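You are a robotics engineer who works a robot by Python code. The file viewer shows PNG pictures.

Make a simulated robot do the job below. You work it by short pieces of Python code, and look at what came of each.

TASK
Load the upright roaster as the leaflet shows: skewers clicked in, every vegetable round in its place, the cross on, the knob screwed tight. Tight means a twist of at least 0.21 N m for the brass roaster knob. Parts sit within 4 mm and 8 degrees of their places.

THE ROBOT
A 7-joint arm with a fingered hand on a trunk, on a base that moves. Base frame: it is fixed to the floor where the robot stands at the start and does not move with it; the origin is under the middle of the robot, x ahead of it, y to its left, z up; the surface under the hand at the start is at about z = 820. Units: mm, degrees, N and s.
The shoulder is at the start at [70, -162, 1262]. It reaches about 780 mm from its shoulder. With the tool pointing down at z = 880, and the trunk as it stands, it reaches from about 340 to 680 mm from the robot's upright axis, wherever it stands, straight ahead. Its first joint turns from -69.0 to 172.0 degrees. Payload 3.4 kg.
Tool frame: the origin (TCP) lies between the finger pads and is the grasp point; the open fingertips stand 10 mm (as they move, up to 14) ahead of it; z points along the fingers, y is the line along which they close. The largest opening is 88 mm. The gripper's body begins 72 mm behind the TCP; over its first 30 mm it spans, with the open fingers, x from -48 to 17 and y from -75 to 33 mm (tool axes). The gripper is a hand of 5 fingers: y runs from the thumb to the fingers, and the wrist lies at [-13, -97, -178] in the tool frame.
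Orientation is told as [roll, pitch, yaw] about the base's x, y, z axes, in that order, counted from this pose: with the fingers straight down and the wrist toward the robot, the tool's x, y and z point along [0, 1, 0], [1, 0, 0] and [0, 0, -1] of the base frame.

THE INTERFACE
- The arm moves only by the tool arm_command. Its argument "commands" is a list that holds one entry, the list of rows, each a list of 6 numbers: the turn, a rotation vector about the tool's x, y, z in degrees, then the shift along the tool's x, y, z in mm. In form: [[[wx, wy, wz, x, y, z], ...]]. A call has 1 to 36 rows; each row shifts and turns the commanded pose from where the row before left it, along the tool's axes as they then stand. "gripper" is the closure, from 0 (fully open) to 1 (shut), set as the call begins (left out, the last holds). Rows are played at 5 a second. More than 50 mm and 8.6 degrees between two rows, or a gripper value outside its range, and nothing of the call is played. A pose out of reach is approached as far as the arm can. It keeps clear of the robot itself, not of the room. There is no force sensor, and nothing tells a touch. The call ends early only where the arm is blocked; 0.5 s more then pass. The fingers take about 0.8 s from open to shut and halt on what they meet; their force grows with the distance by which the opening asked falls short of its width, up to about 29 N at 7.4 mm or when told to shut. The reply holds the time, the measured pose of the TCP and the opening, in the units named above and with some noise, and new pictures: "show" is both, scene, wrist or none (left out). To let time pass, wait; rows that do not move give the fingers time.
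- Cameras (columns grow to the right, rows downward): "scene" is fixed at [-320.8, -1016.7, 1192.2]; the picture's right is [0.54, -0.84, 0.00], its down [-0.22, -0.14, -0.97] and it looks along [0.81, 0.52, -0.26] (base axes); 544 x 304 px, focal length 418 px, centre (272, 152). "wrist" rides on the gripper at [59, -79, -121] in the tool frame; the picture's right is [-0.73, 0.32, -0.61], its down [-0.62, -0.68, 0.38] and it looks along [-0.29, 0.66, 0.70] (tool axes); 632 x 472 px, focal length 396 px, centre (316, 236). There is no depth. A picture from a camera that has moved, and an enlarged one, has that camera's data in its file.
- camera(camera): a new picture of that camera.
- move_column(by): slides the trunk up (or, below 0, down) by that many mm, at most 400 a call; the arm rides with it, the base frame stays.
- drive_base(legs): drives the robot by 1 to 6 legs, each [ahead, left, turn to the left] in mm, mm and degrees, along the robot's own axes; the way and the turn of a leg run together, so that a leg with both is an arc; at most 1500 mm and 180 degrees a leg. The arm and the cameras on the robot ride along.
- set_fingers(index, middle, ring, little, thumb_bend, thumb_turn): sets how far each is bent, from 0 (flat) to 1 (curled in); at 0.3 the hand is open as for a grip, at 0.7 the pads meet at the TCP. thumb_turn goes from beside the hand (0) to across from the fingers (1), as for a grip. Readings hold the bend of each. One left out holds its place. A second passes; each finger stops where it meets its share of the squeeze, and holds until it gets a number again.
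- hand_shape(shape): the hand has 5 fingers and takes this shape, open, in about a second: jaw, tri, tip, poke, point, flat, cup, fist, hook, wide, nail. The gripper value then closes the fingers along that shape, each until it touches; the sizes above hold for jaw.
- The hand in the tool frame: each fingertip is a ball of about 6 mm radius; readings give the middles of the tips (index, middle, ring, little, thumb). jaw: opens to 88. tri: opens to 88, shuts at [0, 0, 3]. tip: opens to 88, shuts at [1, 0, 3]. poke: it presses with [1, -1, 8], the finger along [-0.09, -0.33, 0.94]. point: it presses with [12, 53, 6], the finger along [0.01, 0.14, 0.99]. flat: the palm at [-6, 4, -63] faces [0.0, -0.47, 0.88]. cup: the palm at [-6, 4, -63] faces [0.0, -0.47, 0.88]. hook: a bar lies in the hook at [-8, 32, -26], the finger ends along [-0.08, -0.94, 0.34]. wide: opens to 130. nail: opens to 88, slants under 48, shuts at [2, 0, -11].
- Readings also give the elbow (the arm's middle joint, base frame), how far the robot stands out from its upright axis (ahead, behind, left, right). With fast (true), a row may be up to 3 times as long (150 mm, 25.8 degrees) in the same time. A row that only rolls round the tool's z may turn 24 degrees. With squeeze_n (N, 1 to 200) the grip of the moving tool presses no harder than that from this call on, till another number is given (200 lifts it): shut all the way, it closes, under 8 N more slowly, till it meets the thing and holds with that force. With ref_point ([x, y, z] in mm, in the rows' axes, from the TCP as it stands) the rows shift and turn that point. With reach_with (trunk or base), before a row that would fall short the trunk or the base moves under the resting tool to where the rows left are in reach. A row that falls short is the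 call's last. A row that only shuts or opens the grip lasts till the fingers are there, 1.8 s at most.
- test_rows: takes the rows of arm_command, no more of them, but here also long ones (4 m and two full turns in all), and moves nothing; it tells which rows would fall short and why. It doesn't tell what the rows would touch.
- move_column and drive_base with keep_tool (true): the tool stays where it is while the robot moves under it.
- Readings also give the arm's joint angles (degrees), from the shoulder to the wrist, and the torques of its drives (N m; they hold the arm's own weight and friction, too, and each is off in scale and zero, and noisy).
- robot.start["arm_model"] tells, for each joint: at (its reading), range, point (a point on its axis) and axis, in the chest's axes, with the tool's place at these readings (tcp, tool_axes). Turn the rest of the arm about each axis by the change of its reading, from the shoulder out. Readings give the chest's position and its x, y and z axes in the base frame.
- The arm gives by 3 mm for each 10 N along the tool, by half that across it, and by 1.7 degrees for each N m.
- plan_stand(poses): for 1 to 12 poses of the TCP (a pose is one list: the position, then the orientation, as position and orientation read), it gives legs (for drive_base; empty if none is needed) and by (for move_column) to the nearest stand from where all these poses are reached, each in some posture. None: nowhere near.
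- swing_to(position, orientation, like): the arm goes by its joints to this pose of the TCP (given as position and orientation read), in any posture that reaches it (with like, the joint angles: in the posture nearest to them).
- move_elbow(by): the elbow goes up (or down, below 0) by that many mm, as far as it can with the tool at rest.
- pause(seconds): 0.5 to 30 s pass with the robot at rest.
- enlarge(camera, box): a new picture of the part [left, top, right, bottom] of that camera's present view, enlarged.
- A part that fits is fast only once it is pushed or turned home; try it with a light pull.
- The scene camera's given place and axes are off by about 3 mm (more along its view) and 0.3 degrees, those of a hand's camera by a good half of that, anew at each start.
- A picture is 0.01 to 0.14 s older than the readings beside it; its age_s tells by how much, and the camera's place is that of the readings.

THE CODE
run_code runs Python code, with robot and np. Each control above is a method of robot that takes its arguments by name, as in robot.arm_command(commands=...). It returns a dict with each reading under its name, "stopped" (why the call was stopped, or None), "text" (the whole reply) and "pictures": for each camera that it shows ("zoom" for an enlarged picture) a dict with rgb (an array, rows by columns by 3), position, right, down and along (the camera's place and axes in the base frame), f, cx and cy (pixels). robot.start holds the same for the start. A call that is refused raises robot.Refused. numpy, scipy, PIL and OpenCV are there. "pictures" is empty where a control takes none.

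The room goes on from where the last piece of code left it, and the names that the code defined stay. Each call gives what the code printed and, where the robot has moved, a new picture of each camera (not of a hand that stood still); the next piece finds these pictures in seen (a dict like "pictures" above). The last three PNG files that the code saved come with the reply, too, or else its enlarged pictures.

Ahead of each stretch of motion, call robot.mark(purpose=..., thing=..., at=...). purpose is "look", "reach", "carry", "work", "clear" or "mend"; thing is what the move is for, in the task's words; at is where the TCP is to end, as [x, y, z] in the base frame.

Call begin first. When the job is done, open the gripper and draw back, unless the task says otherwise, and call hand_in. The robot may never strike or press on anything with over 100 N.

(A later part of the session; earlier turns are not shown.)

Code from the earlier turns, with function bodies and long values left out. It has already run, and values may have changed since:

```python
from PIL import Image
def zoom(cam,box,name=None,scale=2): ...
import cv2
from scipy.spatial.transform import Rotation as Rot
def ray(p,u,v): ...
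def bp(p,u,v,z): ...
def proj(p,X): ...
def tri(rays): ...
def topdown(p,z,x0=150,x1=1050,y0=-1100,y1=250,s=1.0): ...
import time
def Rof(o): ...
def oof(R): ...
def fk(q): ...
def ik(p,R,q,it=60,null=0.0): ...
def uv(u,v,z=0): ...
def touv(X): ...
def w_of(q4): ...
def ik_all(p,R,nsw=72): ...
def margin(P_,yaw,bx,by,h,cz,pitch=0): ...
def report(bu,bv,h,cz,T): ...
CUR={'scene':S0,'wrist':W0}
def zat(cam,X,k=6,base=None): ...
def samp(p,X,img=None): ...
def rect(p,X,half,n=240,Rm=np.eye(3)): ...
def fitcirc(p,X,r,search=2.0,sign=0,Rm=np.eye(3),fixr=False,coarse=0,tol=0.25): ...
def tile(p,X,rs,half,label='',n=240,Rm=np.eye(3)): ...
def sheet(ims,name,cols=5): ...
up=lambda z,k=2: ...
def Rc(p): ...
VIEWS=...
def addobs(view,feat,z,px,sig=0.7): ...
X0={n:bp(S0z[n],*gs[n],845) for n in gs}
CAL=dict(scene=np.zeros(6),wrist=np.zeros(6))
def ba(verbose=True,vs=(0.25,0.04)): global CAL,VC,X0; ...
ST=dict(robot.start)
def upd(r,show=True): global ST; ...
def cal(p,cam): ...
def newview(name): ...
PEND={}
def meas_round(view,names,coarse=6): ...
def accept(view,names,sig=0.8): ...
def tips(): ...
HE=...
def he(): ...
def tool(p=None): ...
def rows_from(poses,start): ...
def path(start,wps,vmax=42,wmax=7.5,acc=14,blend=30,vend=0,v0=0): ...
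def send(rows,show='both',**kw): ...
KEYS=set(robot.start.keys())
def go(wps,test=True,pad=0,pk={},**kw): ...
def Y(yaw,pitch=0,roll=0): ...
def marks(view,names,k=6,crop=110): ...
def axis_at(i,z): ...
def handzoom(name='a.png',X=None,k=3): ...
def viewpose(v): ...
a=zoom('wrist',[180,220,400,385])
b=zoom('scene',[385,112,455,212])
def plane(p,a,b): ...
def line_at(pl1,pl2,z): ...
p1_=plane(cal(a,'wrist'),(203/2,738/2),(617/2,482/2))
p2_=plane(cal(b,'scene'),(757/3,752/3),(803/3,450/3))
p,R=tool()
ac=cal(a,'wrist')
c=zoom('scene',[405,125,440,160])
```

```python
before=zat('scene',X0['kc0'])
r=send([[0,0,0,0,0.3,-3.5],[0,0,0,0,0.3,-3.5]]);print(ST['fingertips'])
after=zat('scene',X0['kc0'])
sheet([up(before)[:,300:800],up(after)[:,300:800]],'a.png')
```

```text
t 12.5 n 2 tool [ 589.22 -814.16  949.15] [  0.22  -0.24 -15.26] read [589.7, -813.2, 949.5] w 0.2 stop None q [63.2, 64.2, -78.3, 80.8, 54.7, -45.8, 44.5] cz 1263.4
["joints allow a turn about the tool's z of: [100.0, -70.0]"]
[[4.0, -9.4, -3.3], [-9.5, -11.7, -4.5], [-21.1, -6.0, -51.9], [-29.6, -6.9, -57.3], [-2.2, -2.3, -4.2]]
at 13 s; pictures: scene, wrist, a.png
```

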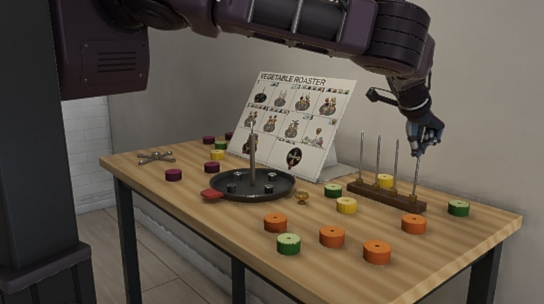

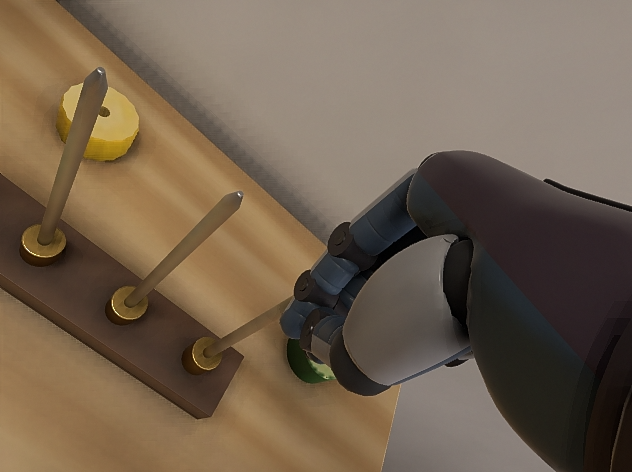

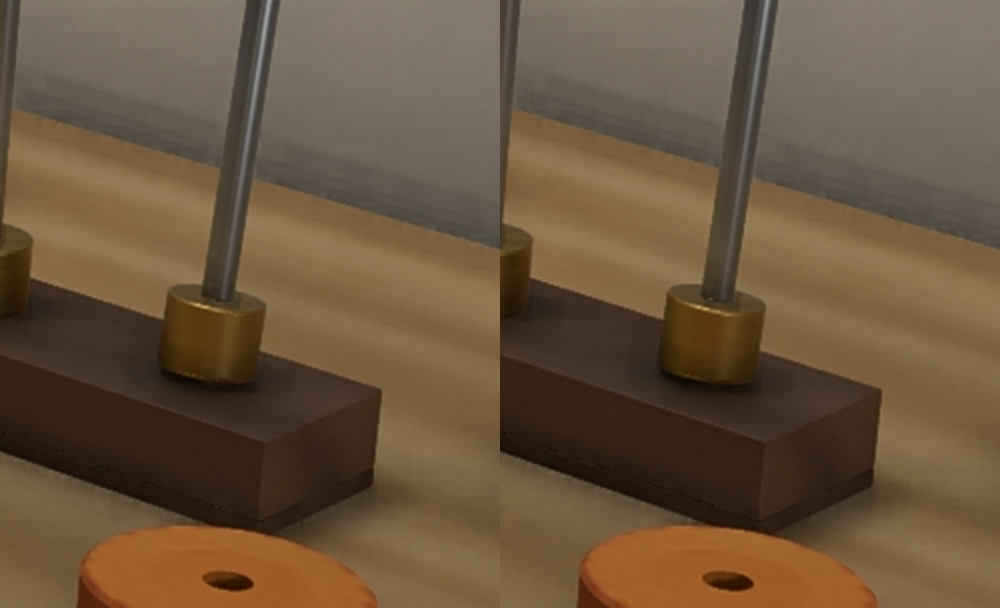

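```python
r=send([[0,0,0,0,0,-8],[0,0,0,0,0,-16],[0,0,0,0,0,-16],[0,0,0,0,0,-8]],show='both')
after=zat('scene',X0['kc0']+[0,0,60],2.5);Image.fromarray(up(after)).save('a.png')
```

```text
t 13.9 n 4 tool [ 589.89 -813.61  997.04] [  0.28  -0.28 -15.27] read [588.8, -812.1, 996.7] w 0.2 stop None q [70.5, 66.9, -79.7, 85.1, 58.6, -51.7, 42.8] cz 1260.6
["joints allow a turn about the tool's z of: [90.0, -70.0]"]
at 14 s; pictures: scene, wrist, a.png
```

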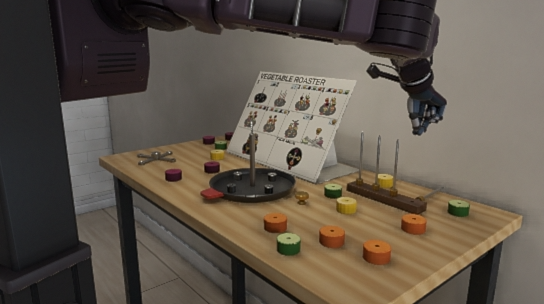

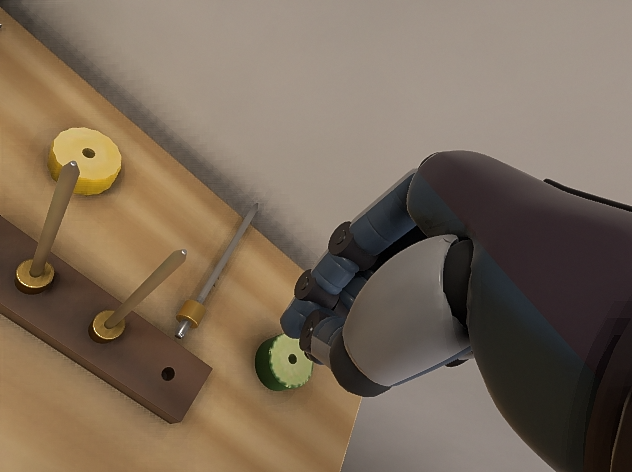

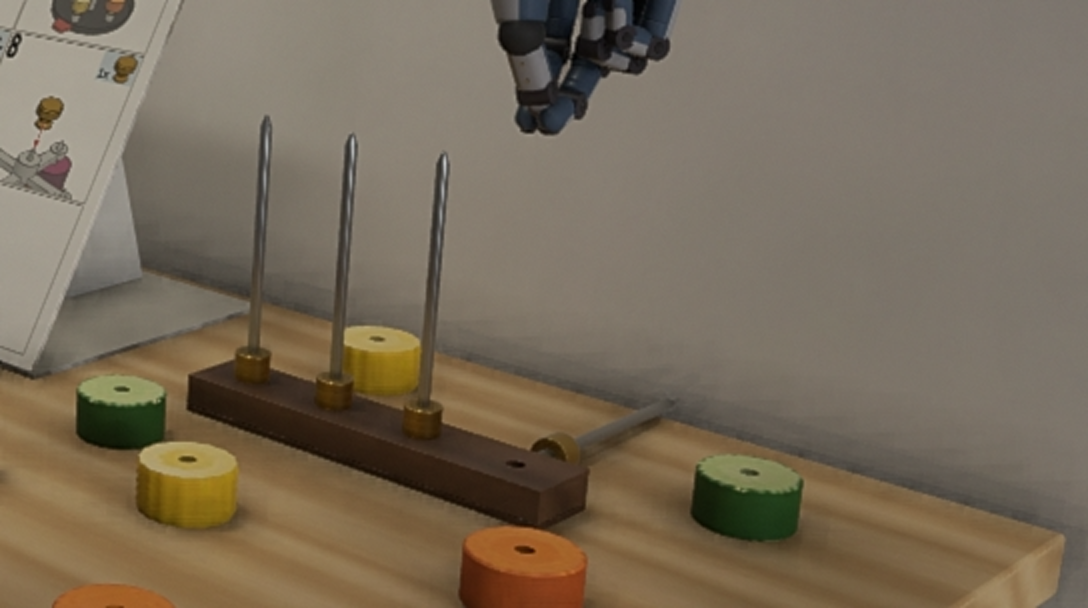

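```python
time.sleep(2.6)
newview('W5');del VIEWS['W4']
s=robot.camera(camera='scene')['pictures']['scene']
a=zoom('wrist',[110,170,370,365]);b=zoom('scene',[385,172,476,223])
Image.fromarray(up(a)).save('a.png');Image.fromarray(up(b)).save('b.png')
```

```text
at 14 s; pictures: a.png, b.png
```

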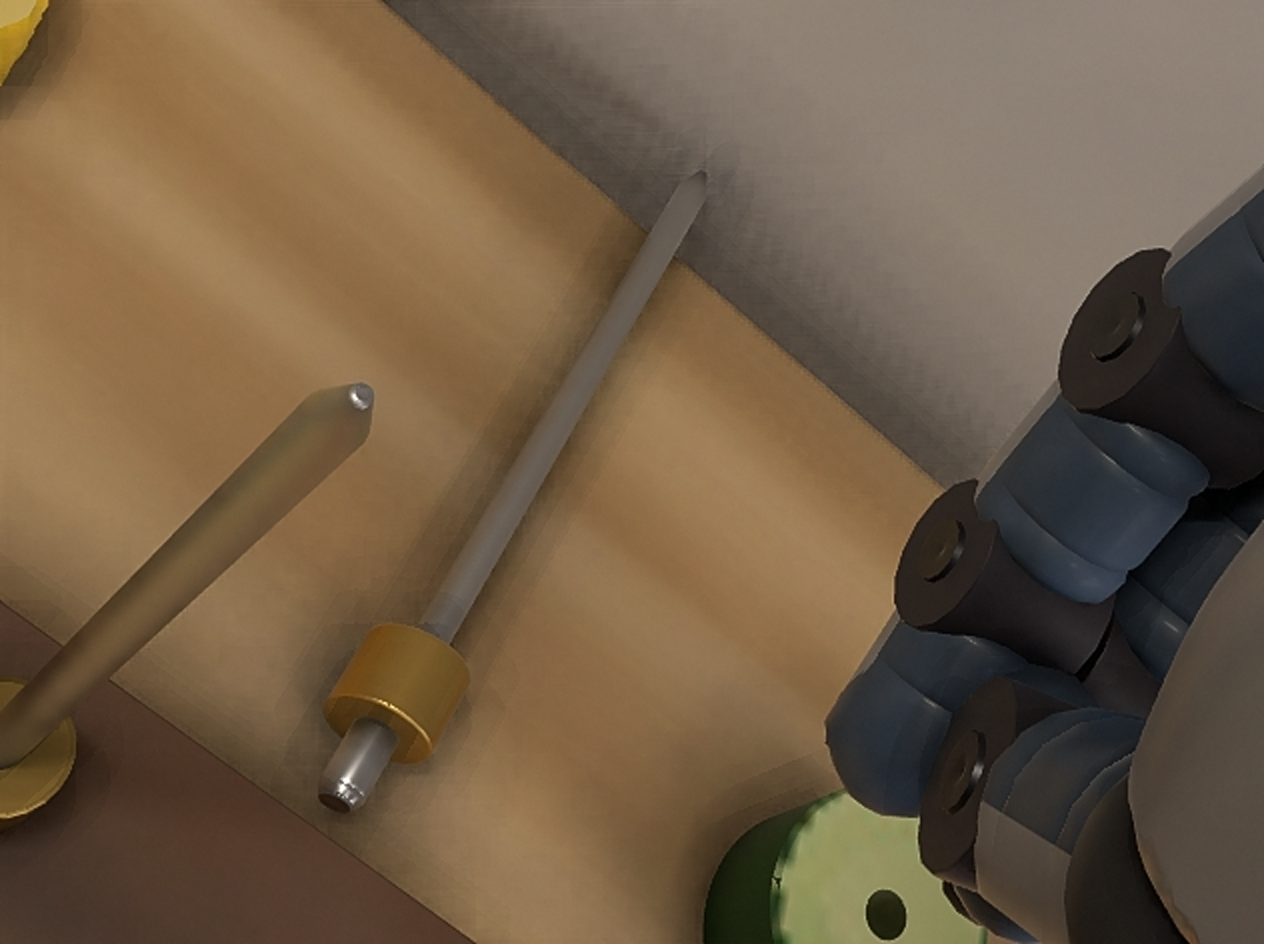

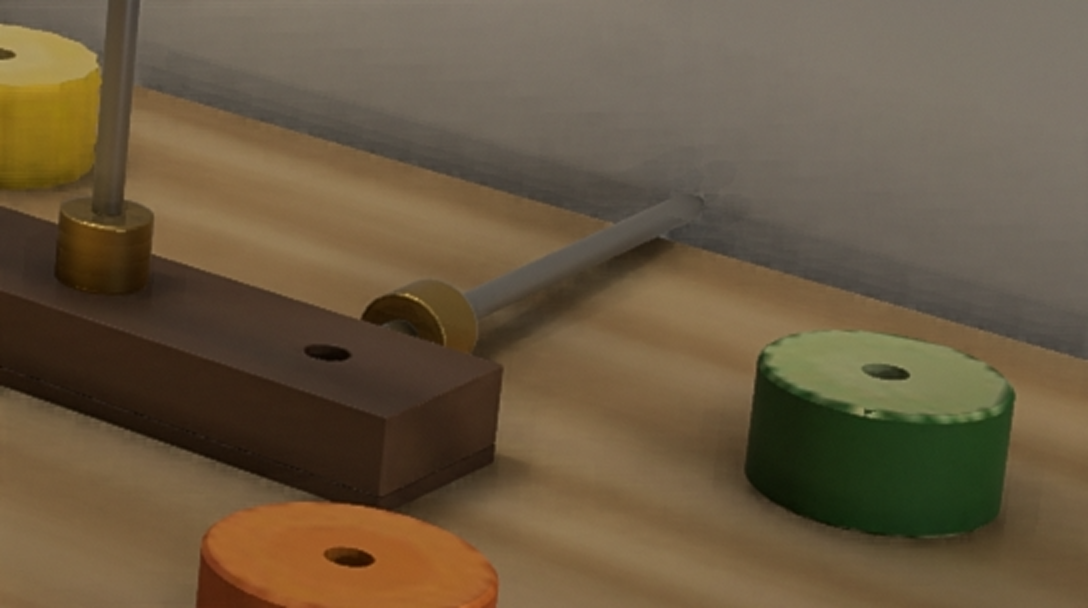

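```python
ac,bc=cal(a,'wrist'),cal(b,'scene')
FS={}
FS['tip'],e=tri([ray(ac,703/2,172/2),ray(bc,703/2,203/2)]);print(FS['tip'],touv(FS['tip']),e)
FS['cb'],e=tri([ray(ac,379/2,729/2),ray(bc,403/2,331/2)]);print(FS['cb'],touv(FS['cb']),e)
d=FS['tip']-FS['cb'];print(np.linalg.norm(d),np.degrees(np.arctan2(d[1],d[0])))
o,dr=ray(ac,337/2,801/2);FS['peg'],e=tri([(o,dr),(FS['cb'],d/np.linalg.norm(d))]);print(FS['peg'],np.linalg.norm(FS['peg']-FS['cb']),e)
print('edge',touv(bp(ac,660/2,245/2,821)),touv(bp(ac,900/2,455/2,821)))
r=upd(robot.hand_shape(shape='tip'));print(ST['fingertips'],ST['bend'])
```

```text
[ 763.45 -848.83  823.61] [ 375.84 -320.37  823.61] [0.11, 0.11]
[ 630.17 -817.85  832.29] [ 239.51 -332.09  832.29] [0.02, 0.02]
137.1062034065922 -13.086243458055737
[ 617.54 -814.91  833.11] 12.993269827370868 [0.0, 0.0]
edge [ 356.45 -322.83  821.  ] [ 356.43 -388.    821.  ]
t 15.2 pos [588.5, -811.8, 997.0] ori [0.2, -0.2, -15.3] w 81.0 stop None q [70.5, 66.9, -79.7, 85.2, 58.6, -51.8, 42.9] chest [32.3, -414.1, 1260.6]
[[2.4, 45.8, 3.8], [-6.3, -4.2, -37.9], [-20.5, -4.6, -48.5], [-30.5, -7.4, -53.8], [-1.0, -47.9, 2.4]] [0.33, 0.92, 0.96, 0.98, 0.31, 0.98]
at 15 s; pictures: scene, wrist
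```

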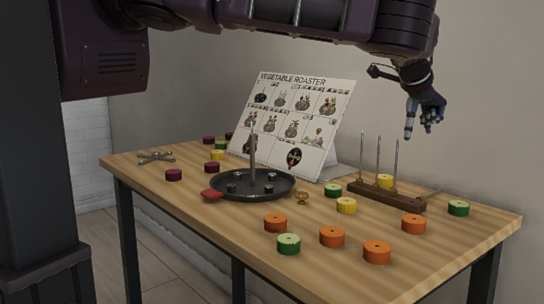

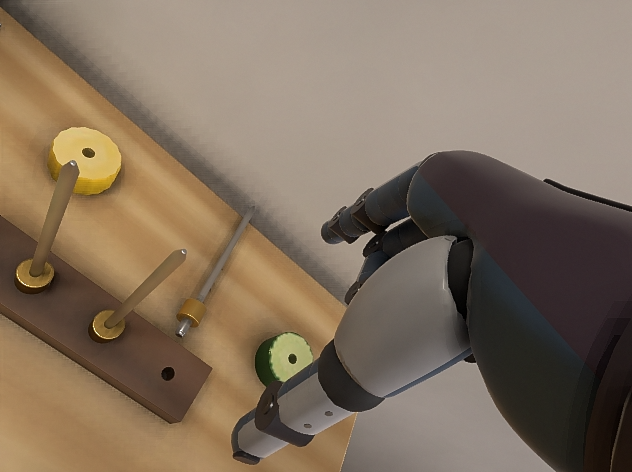

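```python
def meas():
    p,R=tool();p2=np.array(ST['position']);R2=Rof(ST['orientation'])
    return (p+p2)/2,Rot.from_matrix([R,R2]).mean().as_matrix()
CUR['wrist']=seen['wrist']
CMD=list(meas());RES=[]
def apply_rows(st,rows):
    p,R=st
    for r_ in rows: p=p+R@np.array(r_[3:],float);R=R@Rot.from_rotvec(np.radians(r_[:3])).as_matrix()
    return [p,R]
def send(rows,show='both',**kw):
    global CMD
    r=upd(robot.arm_command(commands=[rows],show=show,**kw),False)
    HE.append((np.array(r['position']),Rof(r['orientation']),np.array(CUR['wrist']['position']),Rc(CUR['wrist'])))
    CMD=apply_rows(CMD,rows);p,R=meas();e=np.r_[p-CMD[0],np.degrees(Rot.from_matrix(R@CMD[1].T).as_rotvec())];RES.append(e)
    print('t',r['time'],'n',len(rows),'at',p,oof(R),'err',e,'w',r['grip_width'],'stop',r['stopped'],'q',r['joint angles'],'cz',r['chest position'][2])
    ex=[l for l in r['text'].split('\n') if l.split(':')[0] not in KEYS]
    if ex:print(ex)
    return r
KEYS|={"joints allow a turn about the tool's z of"}
def go(wps,test=True,pad=0,pk={},pre=0,**kw):
    ps=path(CMD,wps,**pk);rows=[[0]*6]*pre+rows_from(ps,CMD)+[[0]*6]*pad
    if test:
        t=robot.test_rows(commands=[rows])['text']
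        if not t.startswith('every row'): print('NOT MOVED:',t);return None
    return send(rows,**kw)
G=np.array([1,0,2.5])
Rk=Y(-15,0,10);g=axis_at(1,955)-Rk@G
robot.mark(purpose='reach',thing='second skewer',at=[float(v) for v in g.round()])
r=go([(g+[0,0,48],Rk,None,18),(g,Rk,18)],gripper=0.68)
print(ST['fingertips'],ST['bend']);handzoom(k=4)
```

```text
t 16.9 n 6 at [ 603.64 -767.67  956.73] [  9.88   0.18 -14.97] err [ 0.42 -0.73 -0.56 -0.07  0.2   0.03] w 26.3 stop None q [64.2, 62.4, -78.1, 81.6, 61.3, -42.7, 46.4] cz 1260.6
[[-0.1, 19.8, 3.1], [-6.7, -3.2, -40.0], [-20.5, -5.9, -46.9], [-30.8, -7.4, -51.8], [0.2, -20.7, 3.2]] [0.57, 0.93, 0.95, 0.96, 0.58, 1.0]
at 17 s; pictures: scene, wrist, a.png
```

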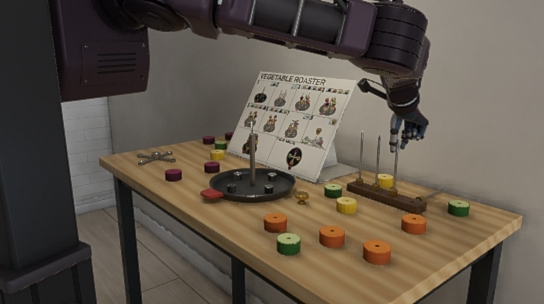

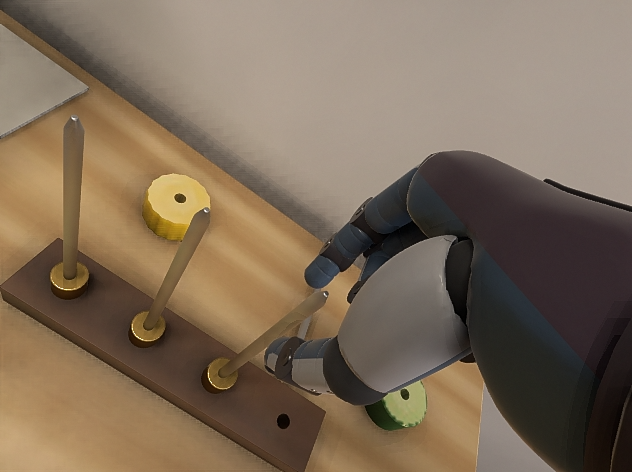

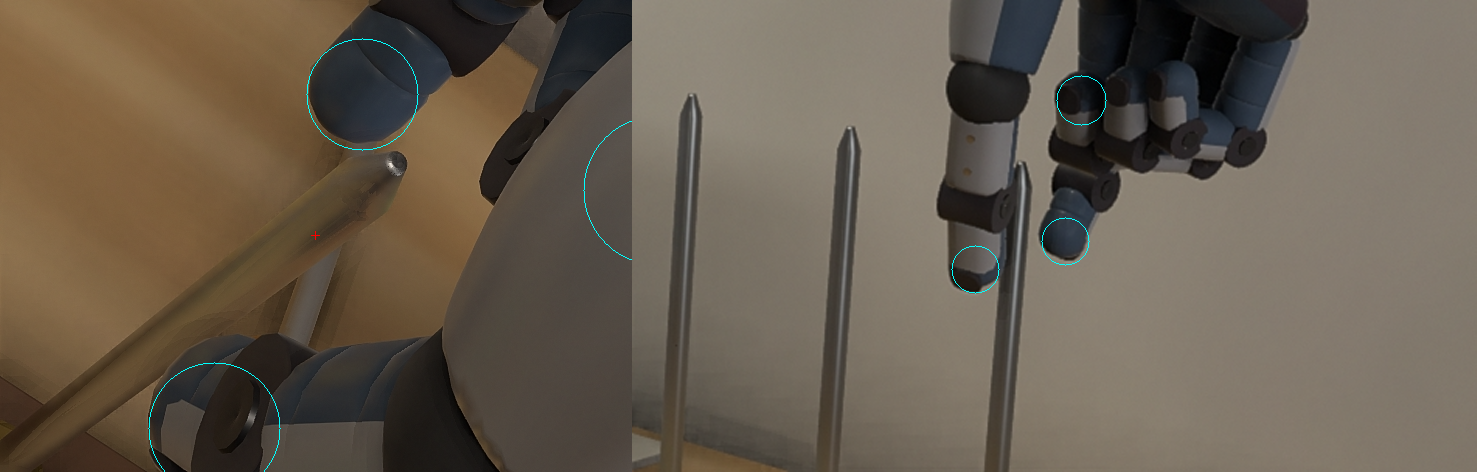

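```python
VIEWS.pop('W5',None)
newview('W6')
ims=meas_round('W6',['y2'])
def meas_collar(view,names):
    ims=[]
    for n in names:
        z=zat('wrist',X0[n],6,cal(CUR['wrist'],'wrist'))
        if z is None: continue
        zc=cal(z,'wrist');c,r,e=fitcirc(zc,X0[n],8.85,1.5,-1,coarse=3);print(n,c-X0[n],'r %.2f e %.2f'%(r,e));PEND[(view,n)]=(z,proj(zc,c),c);ims.append(tile(zc,c,r,15,n))
    return ims
ims+=meas_collar('W6',['kc1','kc2','kc3'])
ims+=marks('W6',['kt1','kt2','kt3'],crop=120)
sheet(ims,'a.png',4)
```

```text
y2 d [-1.37 -1.26  0.  ] r 4.16 e 0.03
kc1 [-1.14 -1.03  0.  ] r 8.89 e 0.08
kc2 [-1.18 -1.21  0.  ] r 8.89 e 0.08
kc3 [-1.04 -1.2   0.  ] r 8.84 e 0.12
at 17 s; pictures: a.png
```

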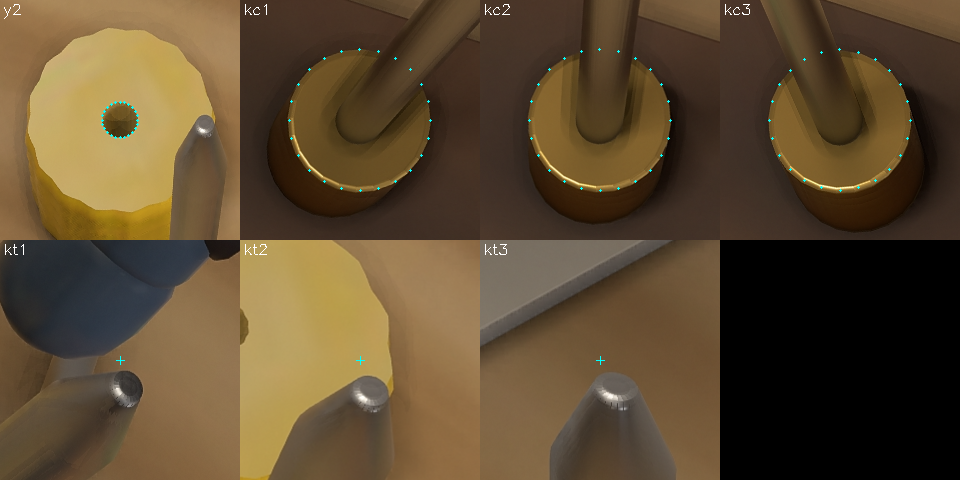

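```python
accept('W6',['y2']);accept('W6',['kc1','kc2','kc3'],1.5)
for n,d in dict(kt1=(127-120,386-360),kt2=(371-360,388-360),kt3=(617-600,385-360)).items():
    z,px,_=PEND[('W6',n)];addobs('W6',n,z,px+d,2)
ba(False,vs=(0.9,0.1))
for v in VC:
    p,R=viewpose(v);print(v,VC[v],p,oof(R))
for i in range(4):print(X0['kt%d'%i],X0['kc%d'%i])
p,R=viewpose('W6');print('rod in tool',R.T@(axis_at(1,955)-p),'CMD',CMD[0]);print(he()[0],np.mean([R.T@(c-p) for p,R,c,_ in HE],0),len(HE))
z1=zat('wrist',p+R@[0,12,0],6,cal(CUR['wrist'],'wrist'));z2=zat('wrist',p+R@[0,-16,0],6,cal(CUR['wrist'],'wrist'));z3=zoom('scene',[382,110,422,150])
sheet([z1['rgb'],z2['rgb']],'a.png');Image.fromarray(up(z3,3)[:,400:1300]).save('b.png')
```

```text
scene [ 1.21 -3.14 -5.77 -0.07  0.19  0.07] [1.52 0.83 1.89 0.05 0.1  0.04]
wrist [-1.37 -0.47 -1.24  0.08 -0.09  0.  ] [0.97 1.43 0.93 0.09 0.08 0.09]
rms 0.3689538092082739 []
W0 [ 0.58 -0.41 -0.21  0.09 -0.01 -0.02] [ 268.8  -441.42 1060.21] [ 0.04 -0.21  0.04]
W1 [-0.68  0.17  0.15  0.02  0.05 -0.01] [ 294.53 -855.2  1060.01] [ 0.16 -0.18 -0.59]
W2 [ 0.85  0.49 -0.26  0.01 -0.02  0.08] [ 591.08 -811.44  996.02] [ -0.18   0.13 -14.9 ]
W3 [-0.96  0.59  0.39 -0.1  -0.01 -0.02] [ 587.05 -812.77  944.39] [  0.17  -0.17 -15.35]
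W6 [-0.2  -1.08 -0.23  0.   -0.04 -0.03] [ 603.98 -767.64  957.52] [  9.88   0.17 -15.  ]
[ 588.4  -813.46  977.1 ] [ 588.09 -813.41  854.95]
[ 603.41 -765.66  977.09] [ 603.34 -765.79  854.95]
[ 618.67 -718.02  977.08] [ 618.5  -718.1   854.94]
[ 633.77 -670.49  977.08] [ 633.78 -670.49  854.95]
rod in tool [ 1.28 -1.06  2.78] CMD [ 603.22 -766.95  957.29]
[  58.57  -78.89 -121.19] [  57.8   -78.69 -121.53] 9
at 17 s; pictures: a.png, b.png
```

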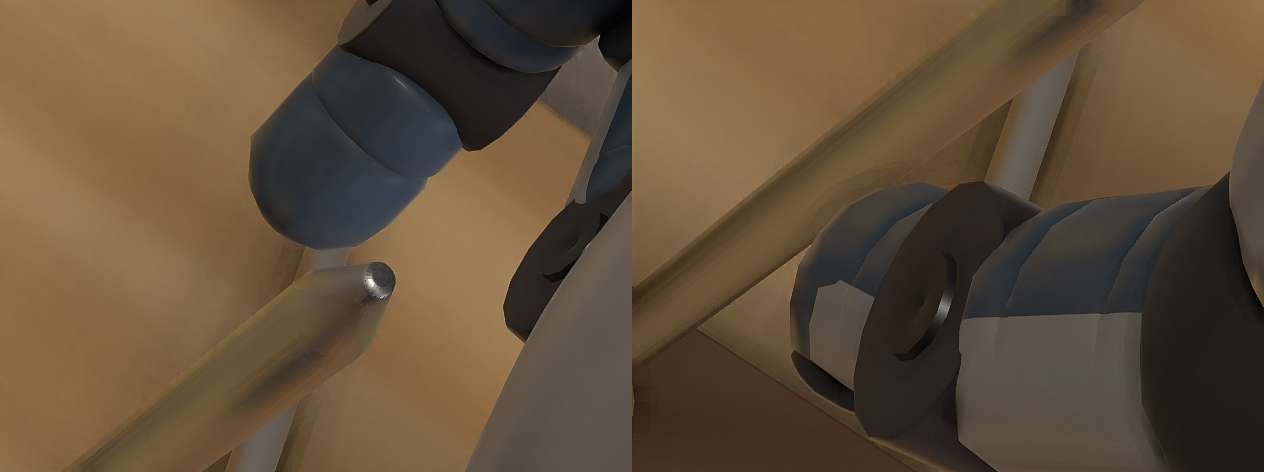

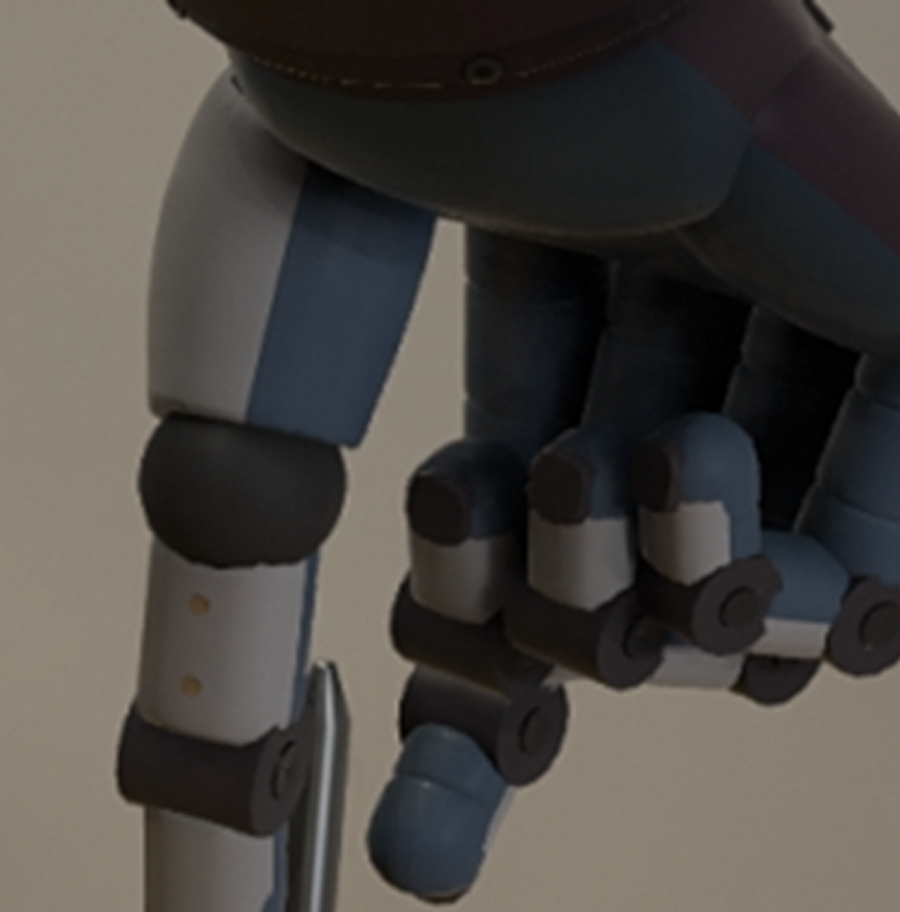

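```python
r=send([[0]*6],gripper=1.0,squeeze_n=7)
print(ST['fingertips'],ST['bend']);handzoom(k=5)
```

```text
t 18.5 n 1 at [ 603.63 -768.04  956.73] [  9.87   0.18 -14.98] err [ 0.41 -1.1  -0.56 -0.08  0.2   0.02] w 1.9 stop None q [64.2, 62.4, -78.1, 81.6, 61.3, -42.7, 46.4] cz 1260.6
[[2.0, 7.8, 2.8], [-6.9, -3.6, -41.4], [-21.9, -5.5, -48.2], [-29.3, -6.4, -52.3], [-0.2, -5.2, 1.7]] [0.67, 0.95, 0.97, 0.97, 0.7, 1.0]
at 18 s; pictures: scene, wrist, a.png
```

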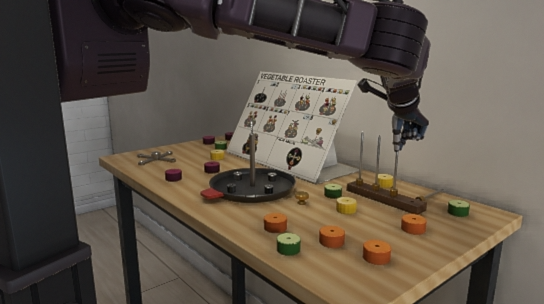

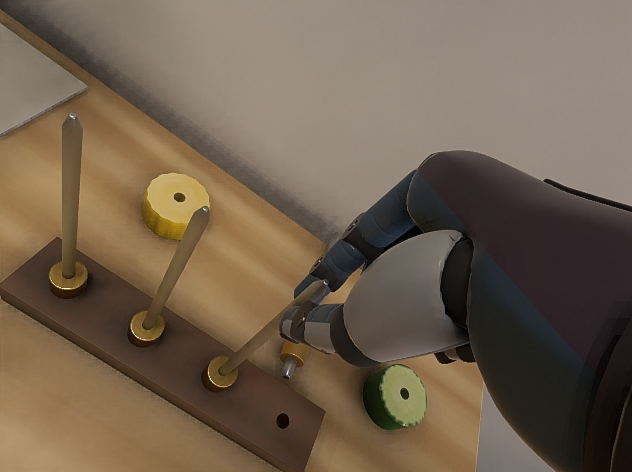

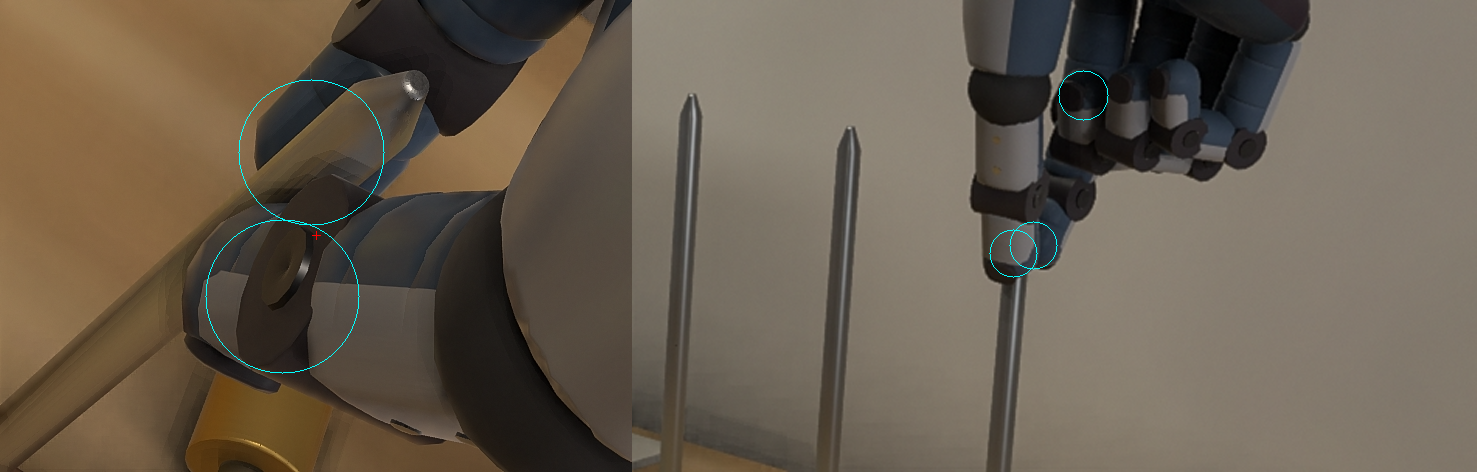

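```python
newview('W7')
ims=meas_collar('W7',['kc1','kc2','kc3'])+marks('W7',['kt1','kt2','kt3'],crop=120)
sheet(ims,'a.png',3)
p,R=meas()
z1=zat('wrist',p+R@[2,2,-5],6,cal(CUR['wrist'],'wrist'));z3=zoom('scene',[382,122,422,162])
Image.fromarray(up(z1)).save('b.png');Image.fromarray(up(z3,3)[:,400:1300]).save('c.png')
```

```text
kc1 [ 0.21 -0.94  0.  ] r 8.91 e 0.09
kc2 [-0.69 -0.68  0.  ] r 8.92 e 0.07
kc3 [-0.59 -0.6   0.  ] r 8.86 e 0.13
at 18 s; pictures: a.png, b.png, c.png
```

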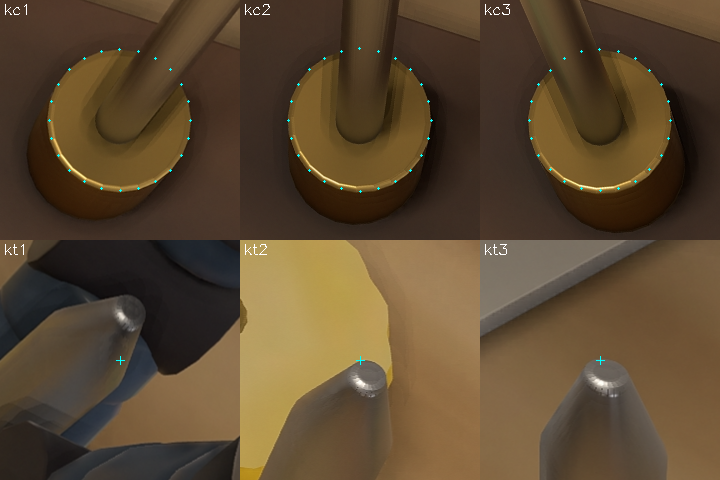

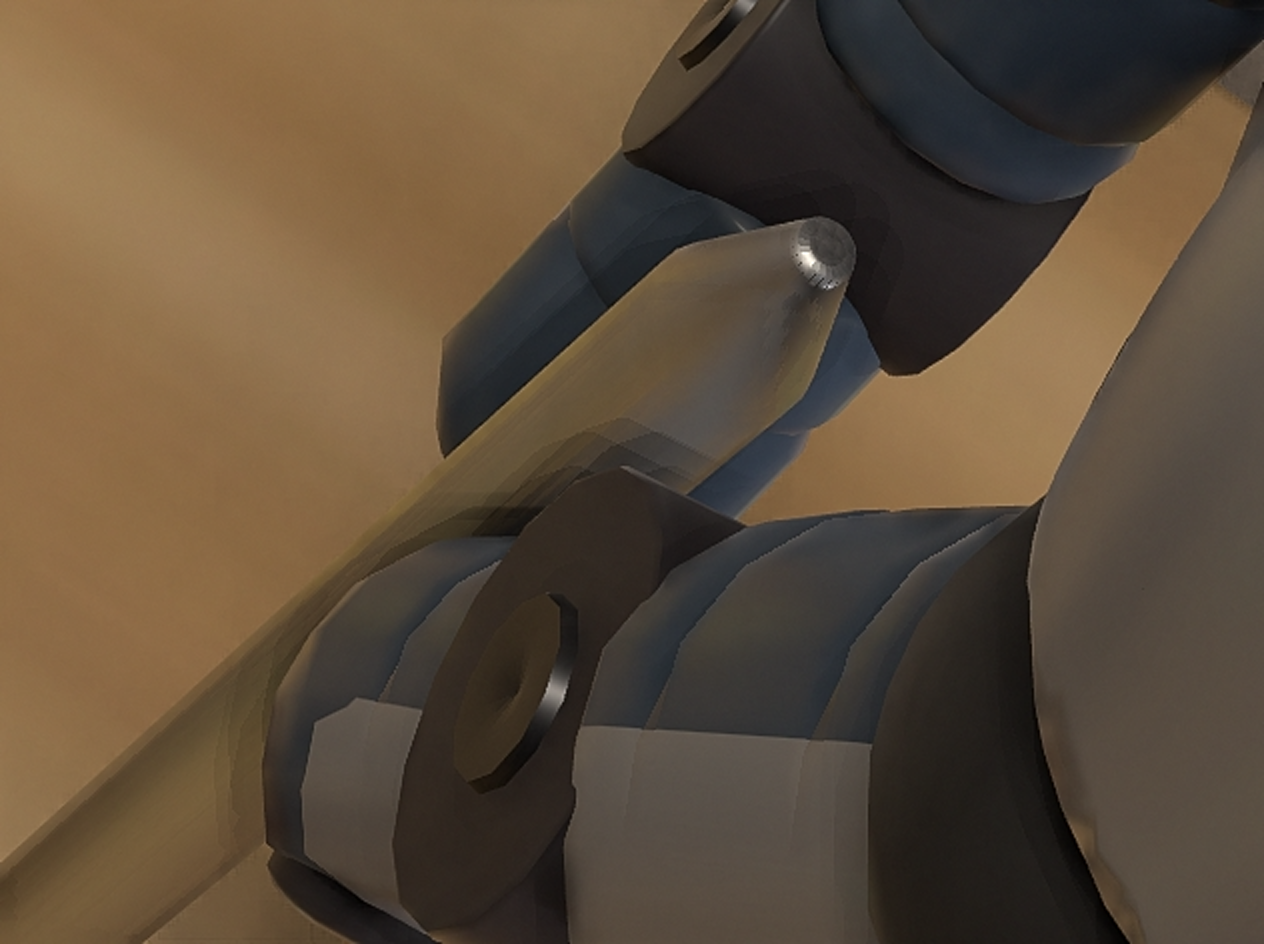

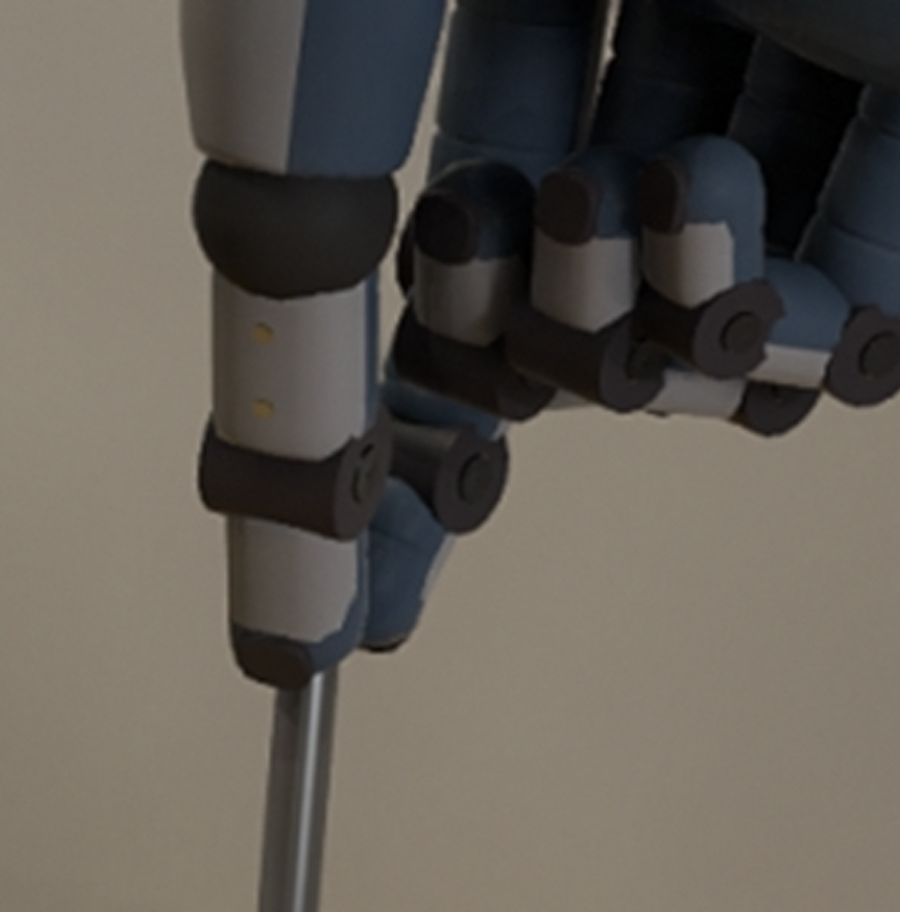

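```python
accept('W7',['kc2','kc3'],1.5)
for n,d in dict(kt2=(368-360,374-360),kt3=(607-600,374-360)).items():
    z,px,_=PEND[('W7',n)];addobs('W7',n,z,px+d,2)
ba(False,vs=(0.7,0.07))
def calv(z,v):
    c=CAL['wrist']+VC[v];R=Rc(z);R2=R@Rot.from_rotvec(np.radians(c[3:])).as_matrix()
    q=dict(z);q.update(position=np.array(z['position'])+R@c[:3],right=R2[:,0],down=R2[:,1],along=R2[:,2]);return q
z,px,_=PEND[('W7','kt1')];T=bp(calv(z,'W7'),*(px+(9,-48)),977.4)
z,px,_=PEND[('W7','kc1')];Cc=bp(calv(z,'W7'),*px,855.3)
p,R=viewpose('W7');print(p,T-X0['kt1'],Cc-X0['kc1']);X=Cc+(T-Cc)*100/122;print(R.T@(X-p))
print(proj(cal(z3,'scene'),Cc+(T-Cc)*80/122)*3-[400,0])
```

```text
scene [ 1.27 -3.17 -5.87 -0.07  0.19  0.07] [1.39 0.82 1.66 0.05 0.09 0.04]
wrist [-1.46 -0.46 -1.25  0.08 -0.09 -0.01] [0.92 1.35 0.87 0.08 0.07 0.08]
rms 0.3838298017969531 []
[ 603.73 -768.24  957.  ] [3.78 0.5  0.32] [ 0.76 -0.22  0.34]
[3.11 1.87 2.17]
[295.27 784.04]
at 18 s; pictures: none, as the robot has not moved
```

```python
robot.mark(purpose='carry',thing='second skewer',at=[574,-447,962])
def inhand(name='a.png'):
    a=zoom('wrist',[270,250,375,329]);b=zoom('wrist',[165,335,270,414]);return a,b
h0=inhand()
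r=go([(CMD[0]+[0,0,8],CMD[1],5)]);print(ST['fingertips'])
h1=inhand();sheet([h0[0]['rgb'],h0[1]['rgb'],h1[0]['rgb'],h1[1]['rgb']],'a.png',2)
```

```text
t 19.4 n 2 at [ 603.94 -766.5   965.78] [  9.91   0.19 -14.94] err [ 0.72  0.45  0.49 -0.03  0.2   0.06] w 1.3 stop None q [64.9, 62.9, -77.6, 82.6, 61.6, -44.0, 46.4] cz 1260.6
[[0.8, 8.7, 2.7], [-6.8, -3.6, -47.8], [-19.6, -6.4, -53.2], [-30.4, -6.5, -58.2], [0.5, -5.7, 3.0]]
at 19 s; pictures: scene, wrist, a.png
```

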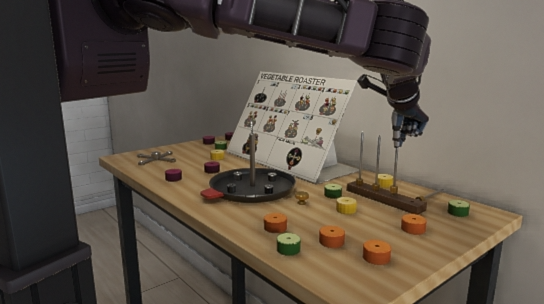

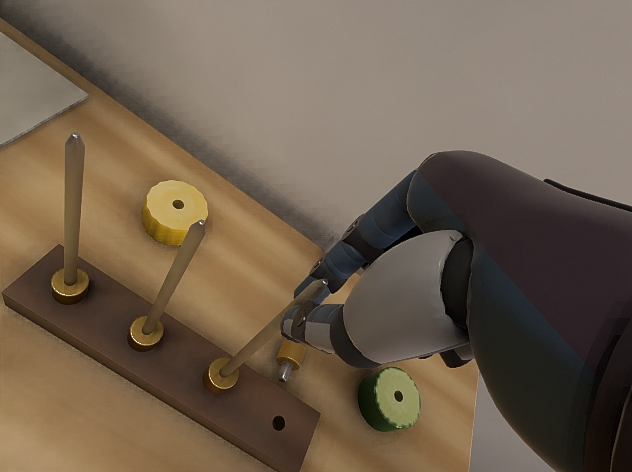

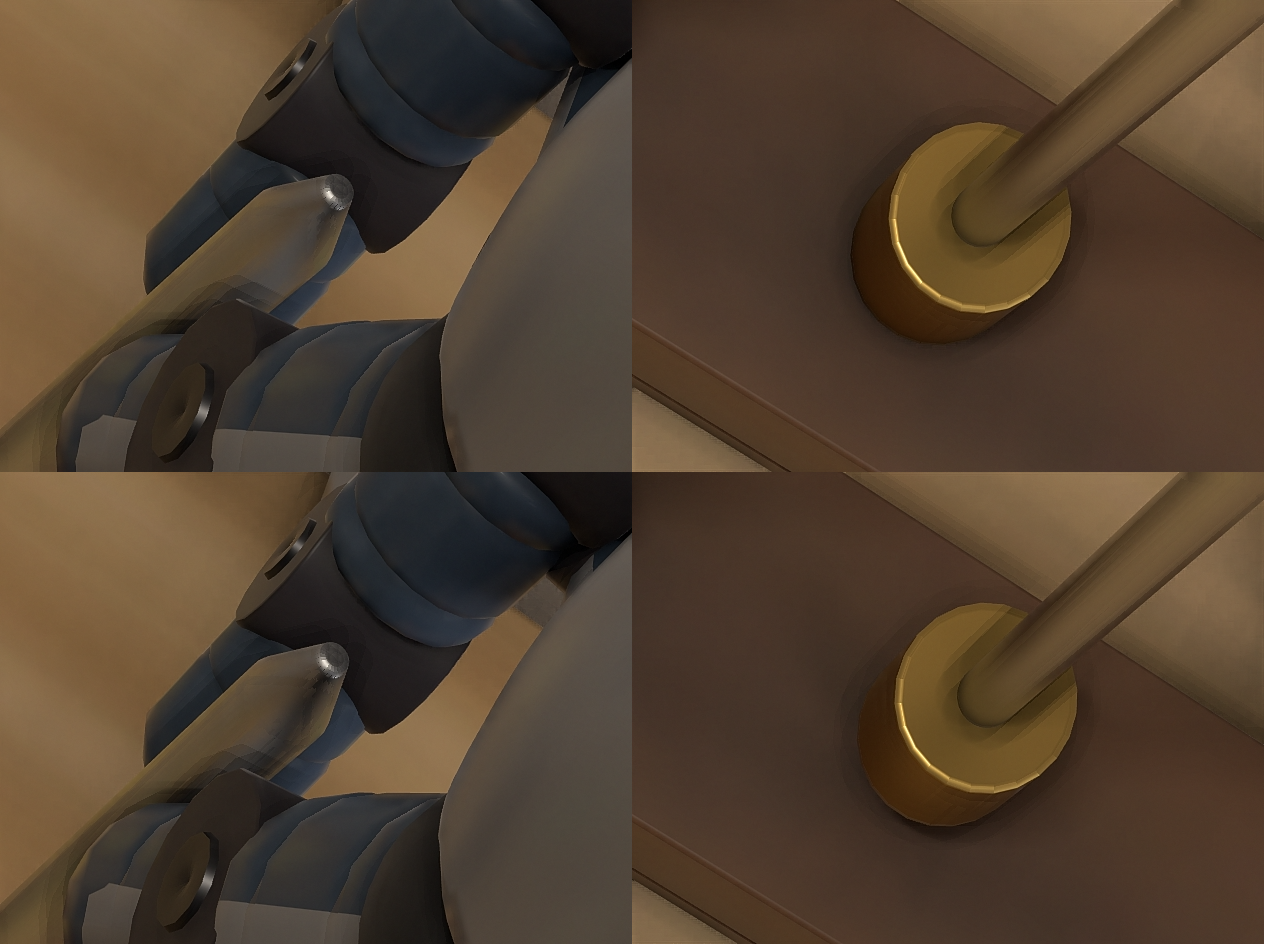

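```python
r=upd(robot.pause(seconds=1.5));print(ST['fingertips'])
h2=inhand();sheet([h1[0]['rgb'],h1[1]['rgb'],h2[0]['rgb'],h2[1]['rgb']],'a.png',2)
```

```text
t 20.9 pos [604.5, -765.3, 965.4] ori [9.9, 0.2, -14.9] w 1.4 stop None q [64.9, 62.9, -77.6, 82.6, 61.6, -44.0, 46.4] chest [32.4, -414.1, 1260.6]
[[0.8, 8.7, 2.7], [-6.8, -1.1, -48.7], [-21.0, -5.2, -55.5], [-30.6, -5.0, -58.6], [0.5, -5.7, 3.0]]
at 21 s; pictures: scene, wrist, a.png
```

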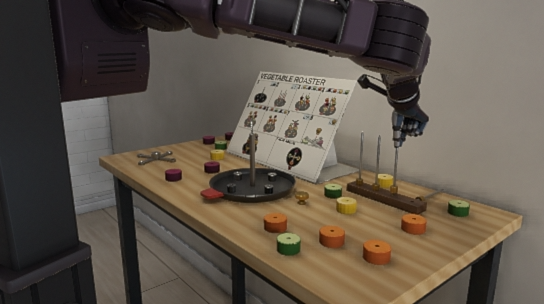

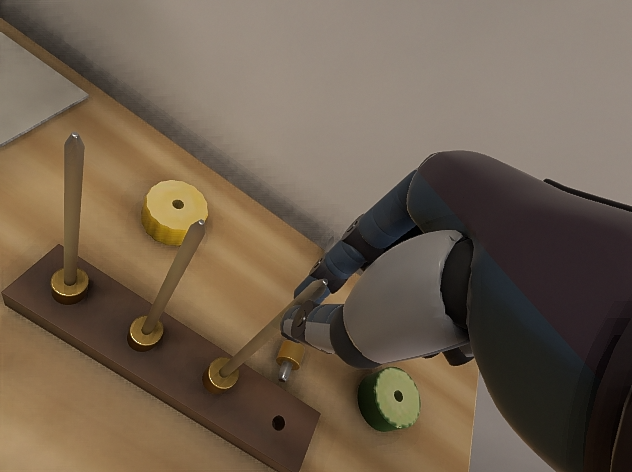

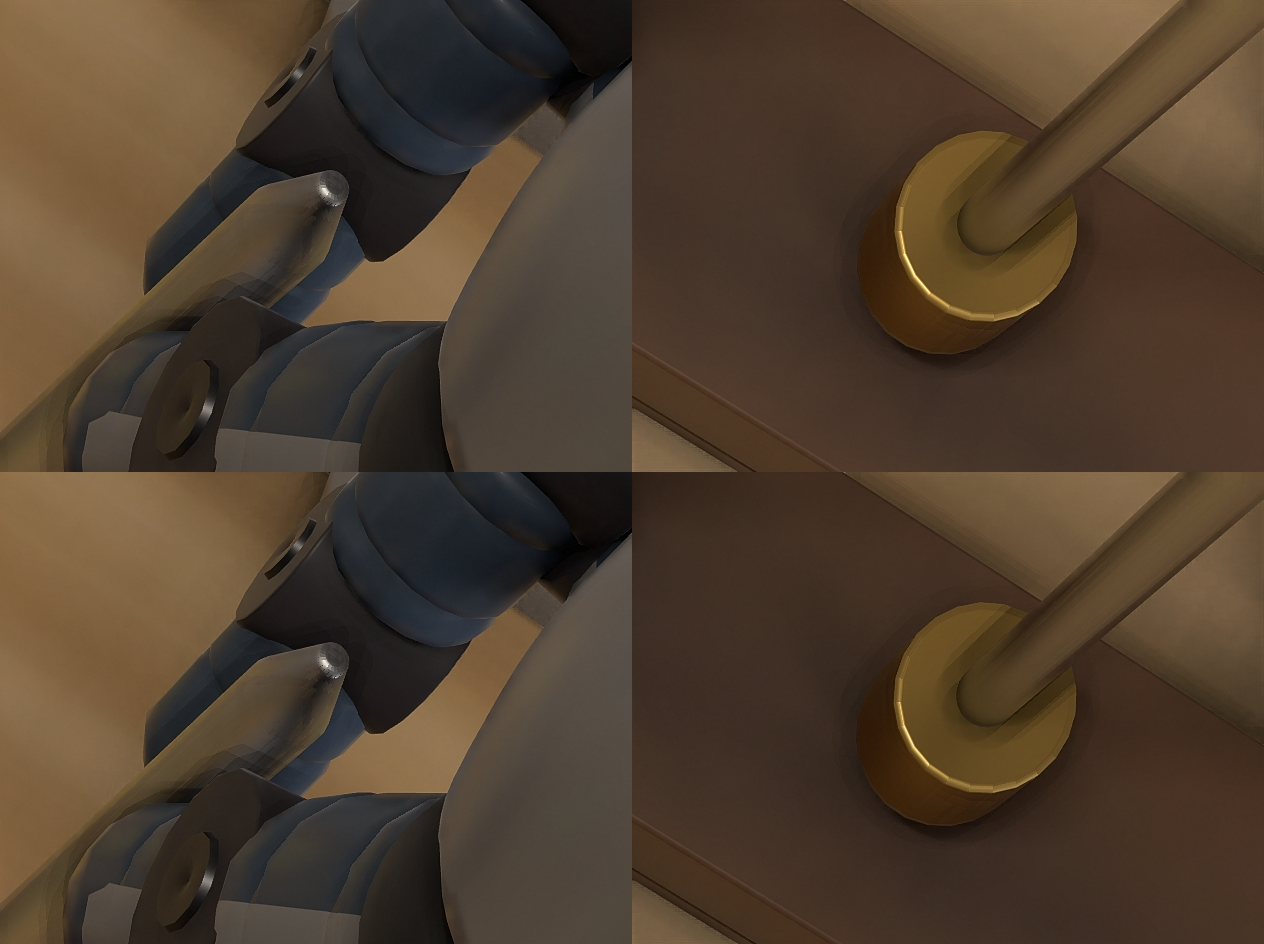

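```python
HEF=(he()[0]*0.5+0.5*np.mean([R.T@(c-p) for p,R,c,_ in HE],0),he()[1])
def he(): return HEF
def camT(z):
    t,Rm=he();q=dict(z);q.update(position=t,right=Rm[:,0],down=Rm[:,1],along=Rm[:,2]);return cal(q,'wrist')
def camW(z,pose):
    c=camT(z);p,R=pose;q=dict(z);q.update(position=p+R@c['position'],right=R@c['right'],down=R@c['down'],along=R@c['along']);return q
p,R=viewpose('W7');SK=dict(tip=R.T@(T-p),col=R.T@(Cc-p));print(SK)
def frame(d):
    d=d/np.linalg.norm(d);a=np.cross([0,1,0],d);a/=np.linalg.norm(a);return np.c_[a,np.cross(d,a),d]
def on_plane(c,px,X,n):
    o,d=ray(c,*px);return o+d*((X-o)@n)/(d@n)
def sk_meas(tip_px=None,show=True):
    """the held skewer in the tool frame; its place along its own axis is kept"""
    base=camT(CUR['wrist']);d=SK['tip']-SK['col'];d/=np.linalg.norm(d)
    zt=zat('wrist',SK['tip'],6,base);ct=camT(zt);u,v=proj(ct,SK['tip'])
    g=cv2.cvtColor(zt['rgb'],cv2.COLOR_RGB2GRAY)
    res=cv2.matchTemplate(g,TIPT,cv2.TM_CCOEFF_NORMED);m=np.zeros_like(res);h=TIPT.shape[0]//2
    yy,xx=np.mgrid[:res.shape[0],:res.shape[1]];res=res-((xx+h-u)**2+(yy+h-v)**2>110**2)
    iy,ix=np.unravel_index(res.argmax(),res.shape);px=np.array([ix+h+.5,iy+h+.5]) if tip_px is None else tip_px
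    tip=on_plane(ct,px,SK['tip'],d)
    zc=zat('wrist',SK['col'],6,base);cc=camT(zc);c,r,e=fitcirc(cc,SK['col'],8.88,1.5,-1,Rm=frame(d),coarse=6)
    print('tip',tip,'d',tip-SK['tip'],'match %.2f'%res.max(),'col',c,'d',c-SK['col'],'r %.2f e %.2f'%(r,e))
    SK['tip'],SK['col']=tip,c;d=(tip-c)/np.linalg.norm(tip-c);SK['d']=d;SK['peg']=c-28*d
    im=zt['rgb'].copy();cv2.drawMarker(im,(int(px[0]),int(px[1])),(0,255,255),0,9)
    return [cv2.getRectSubPix(im,(240,240),(float(px[0]),float(px[1]))),tile(cc,c,r,15,'col',Rm=frame(d))]
TIPT=cv2.cvtColor(h2[0]['rgb'],cv2.COLOR_RGB2GRAY)[186-20:186+21,332-20:332+21].copy()
CUR['wrist']=seen['wrist'];sheet(sk_meas(),'a.png')
def upright(Rn,d):
    w=Rn@d;ax=np.cross(w,[0,0,1]);s=np.linalg.norm(ax)
    return Rot.from_rotvec(ax/s*np.arcsin(s)).as_matrix()@Rn if s>1e-9 else Rn
RL=upright(Y(15,0,10),SK['d']);print(oof(RL))
hov=X0['L']+[0,0,8]-RL@SK['peg'];print(hov)
robot.mark(purpose='carry',thing='skewer for the left socket',at=[float(v) for v in (hov-[0,0,21]).round()])
r=go([(CMD[0]+[0,0,45],CMD[1],20,20),(uv(125,-270,1015),Y(-12,0,10),None,50),(uv(62,35,1015),Y(11,0,10),None,40),(hov+[0,0,22],RL,None,14),(hov,RL,12)],pk=dict(vmax=36,acc=10))
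```

```text
{'tip': array([  6.66,   2.35, -19.68]), 'col': array([-15.84,  -0.07, 100.35])}
tip [  7.02   2.4  -19.61] d [0.37 0.05 0.07] match 0.99 col [-16.6  -0.5 100.2] d [-0.76 -0.43 -0.15] r 8.92 e 0.07
[11.16 -1.36 14.99]
[ 530.32 -367.78  982.08]
t 25.0 n 18 at [ 528.55 -368.87  982.81] [11.39 -1.12 15.  ] err [-1.77 -1.09  0.72  0.16  0.29  0.01] w 0.0 stop None q [66.5, 26.8, -82.7, 107.5, 37.7, -67.7, 72.5] cz 1262.3
at 25 s; pictures: scene, wrist, a.png
```

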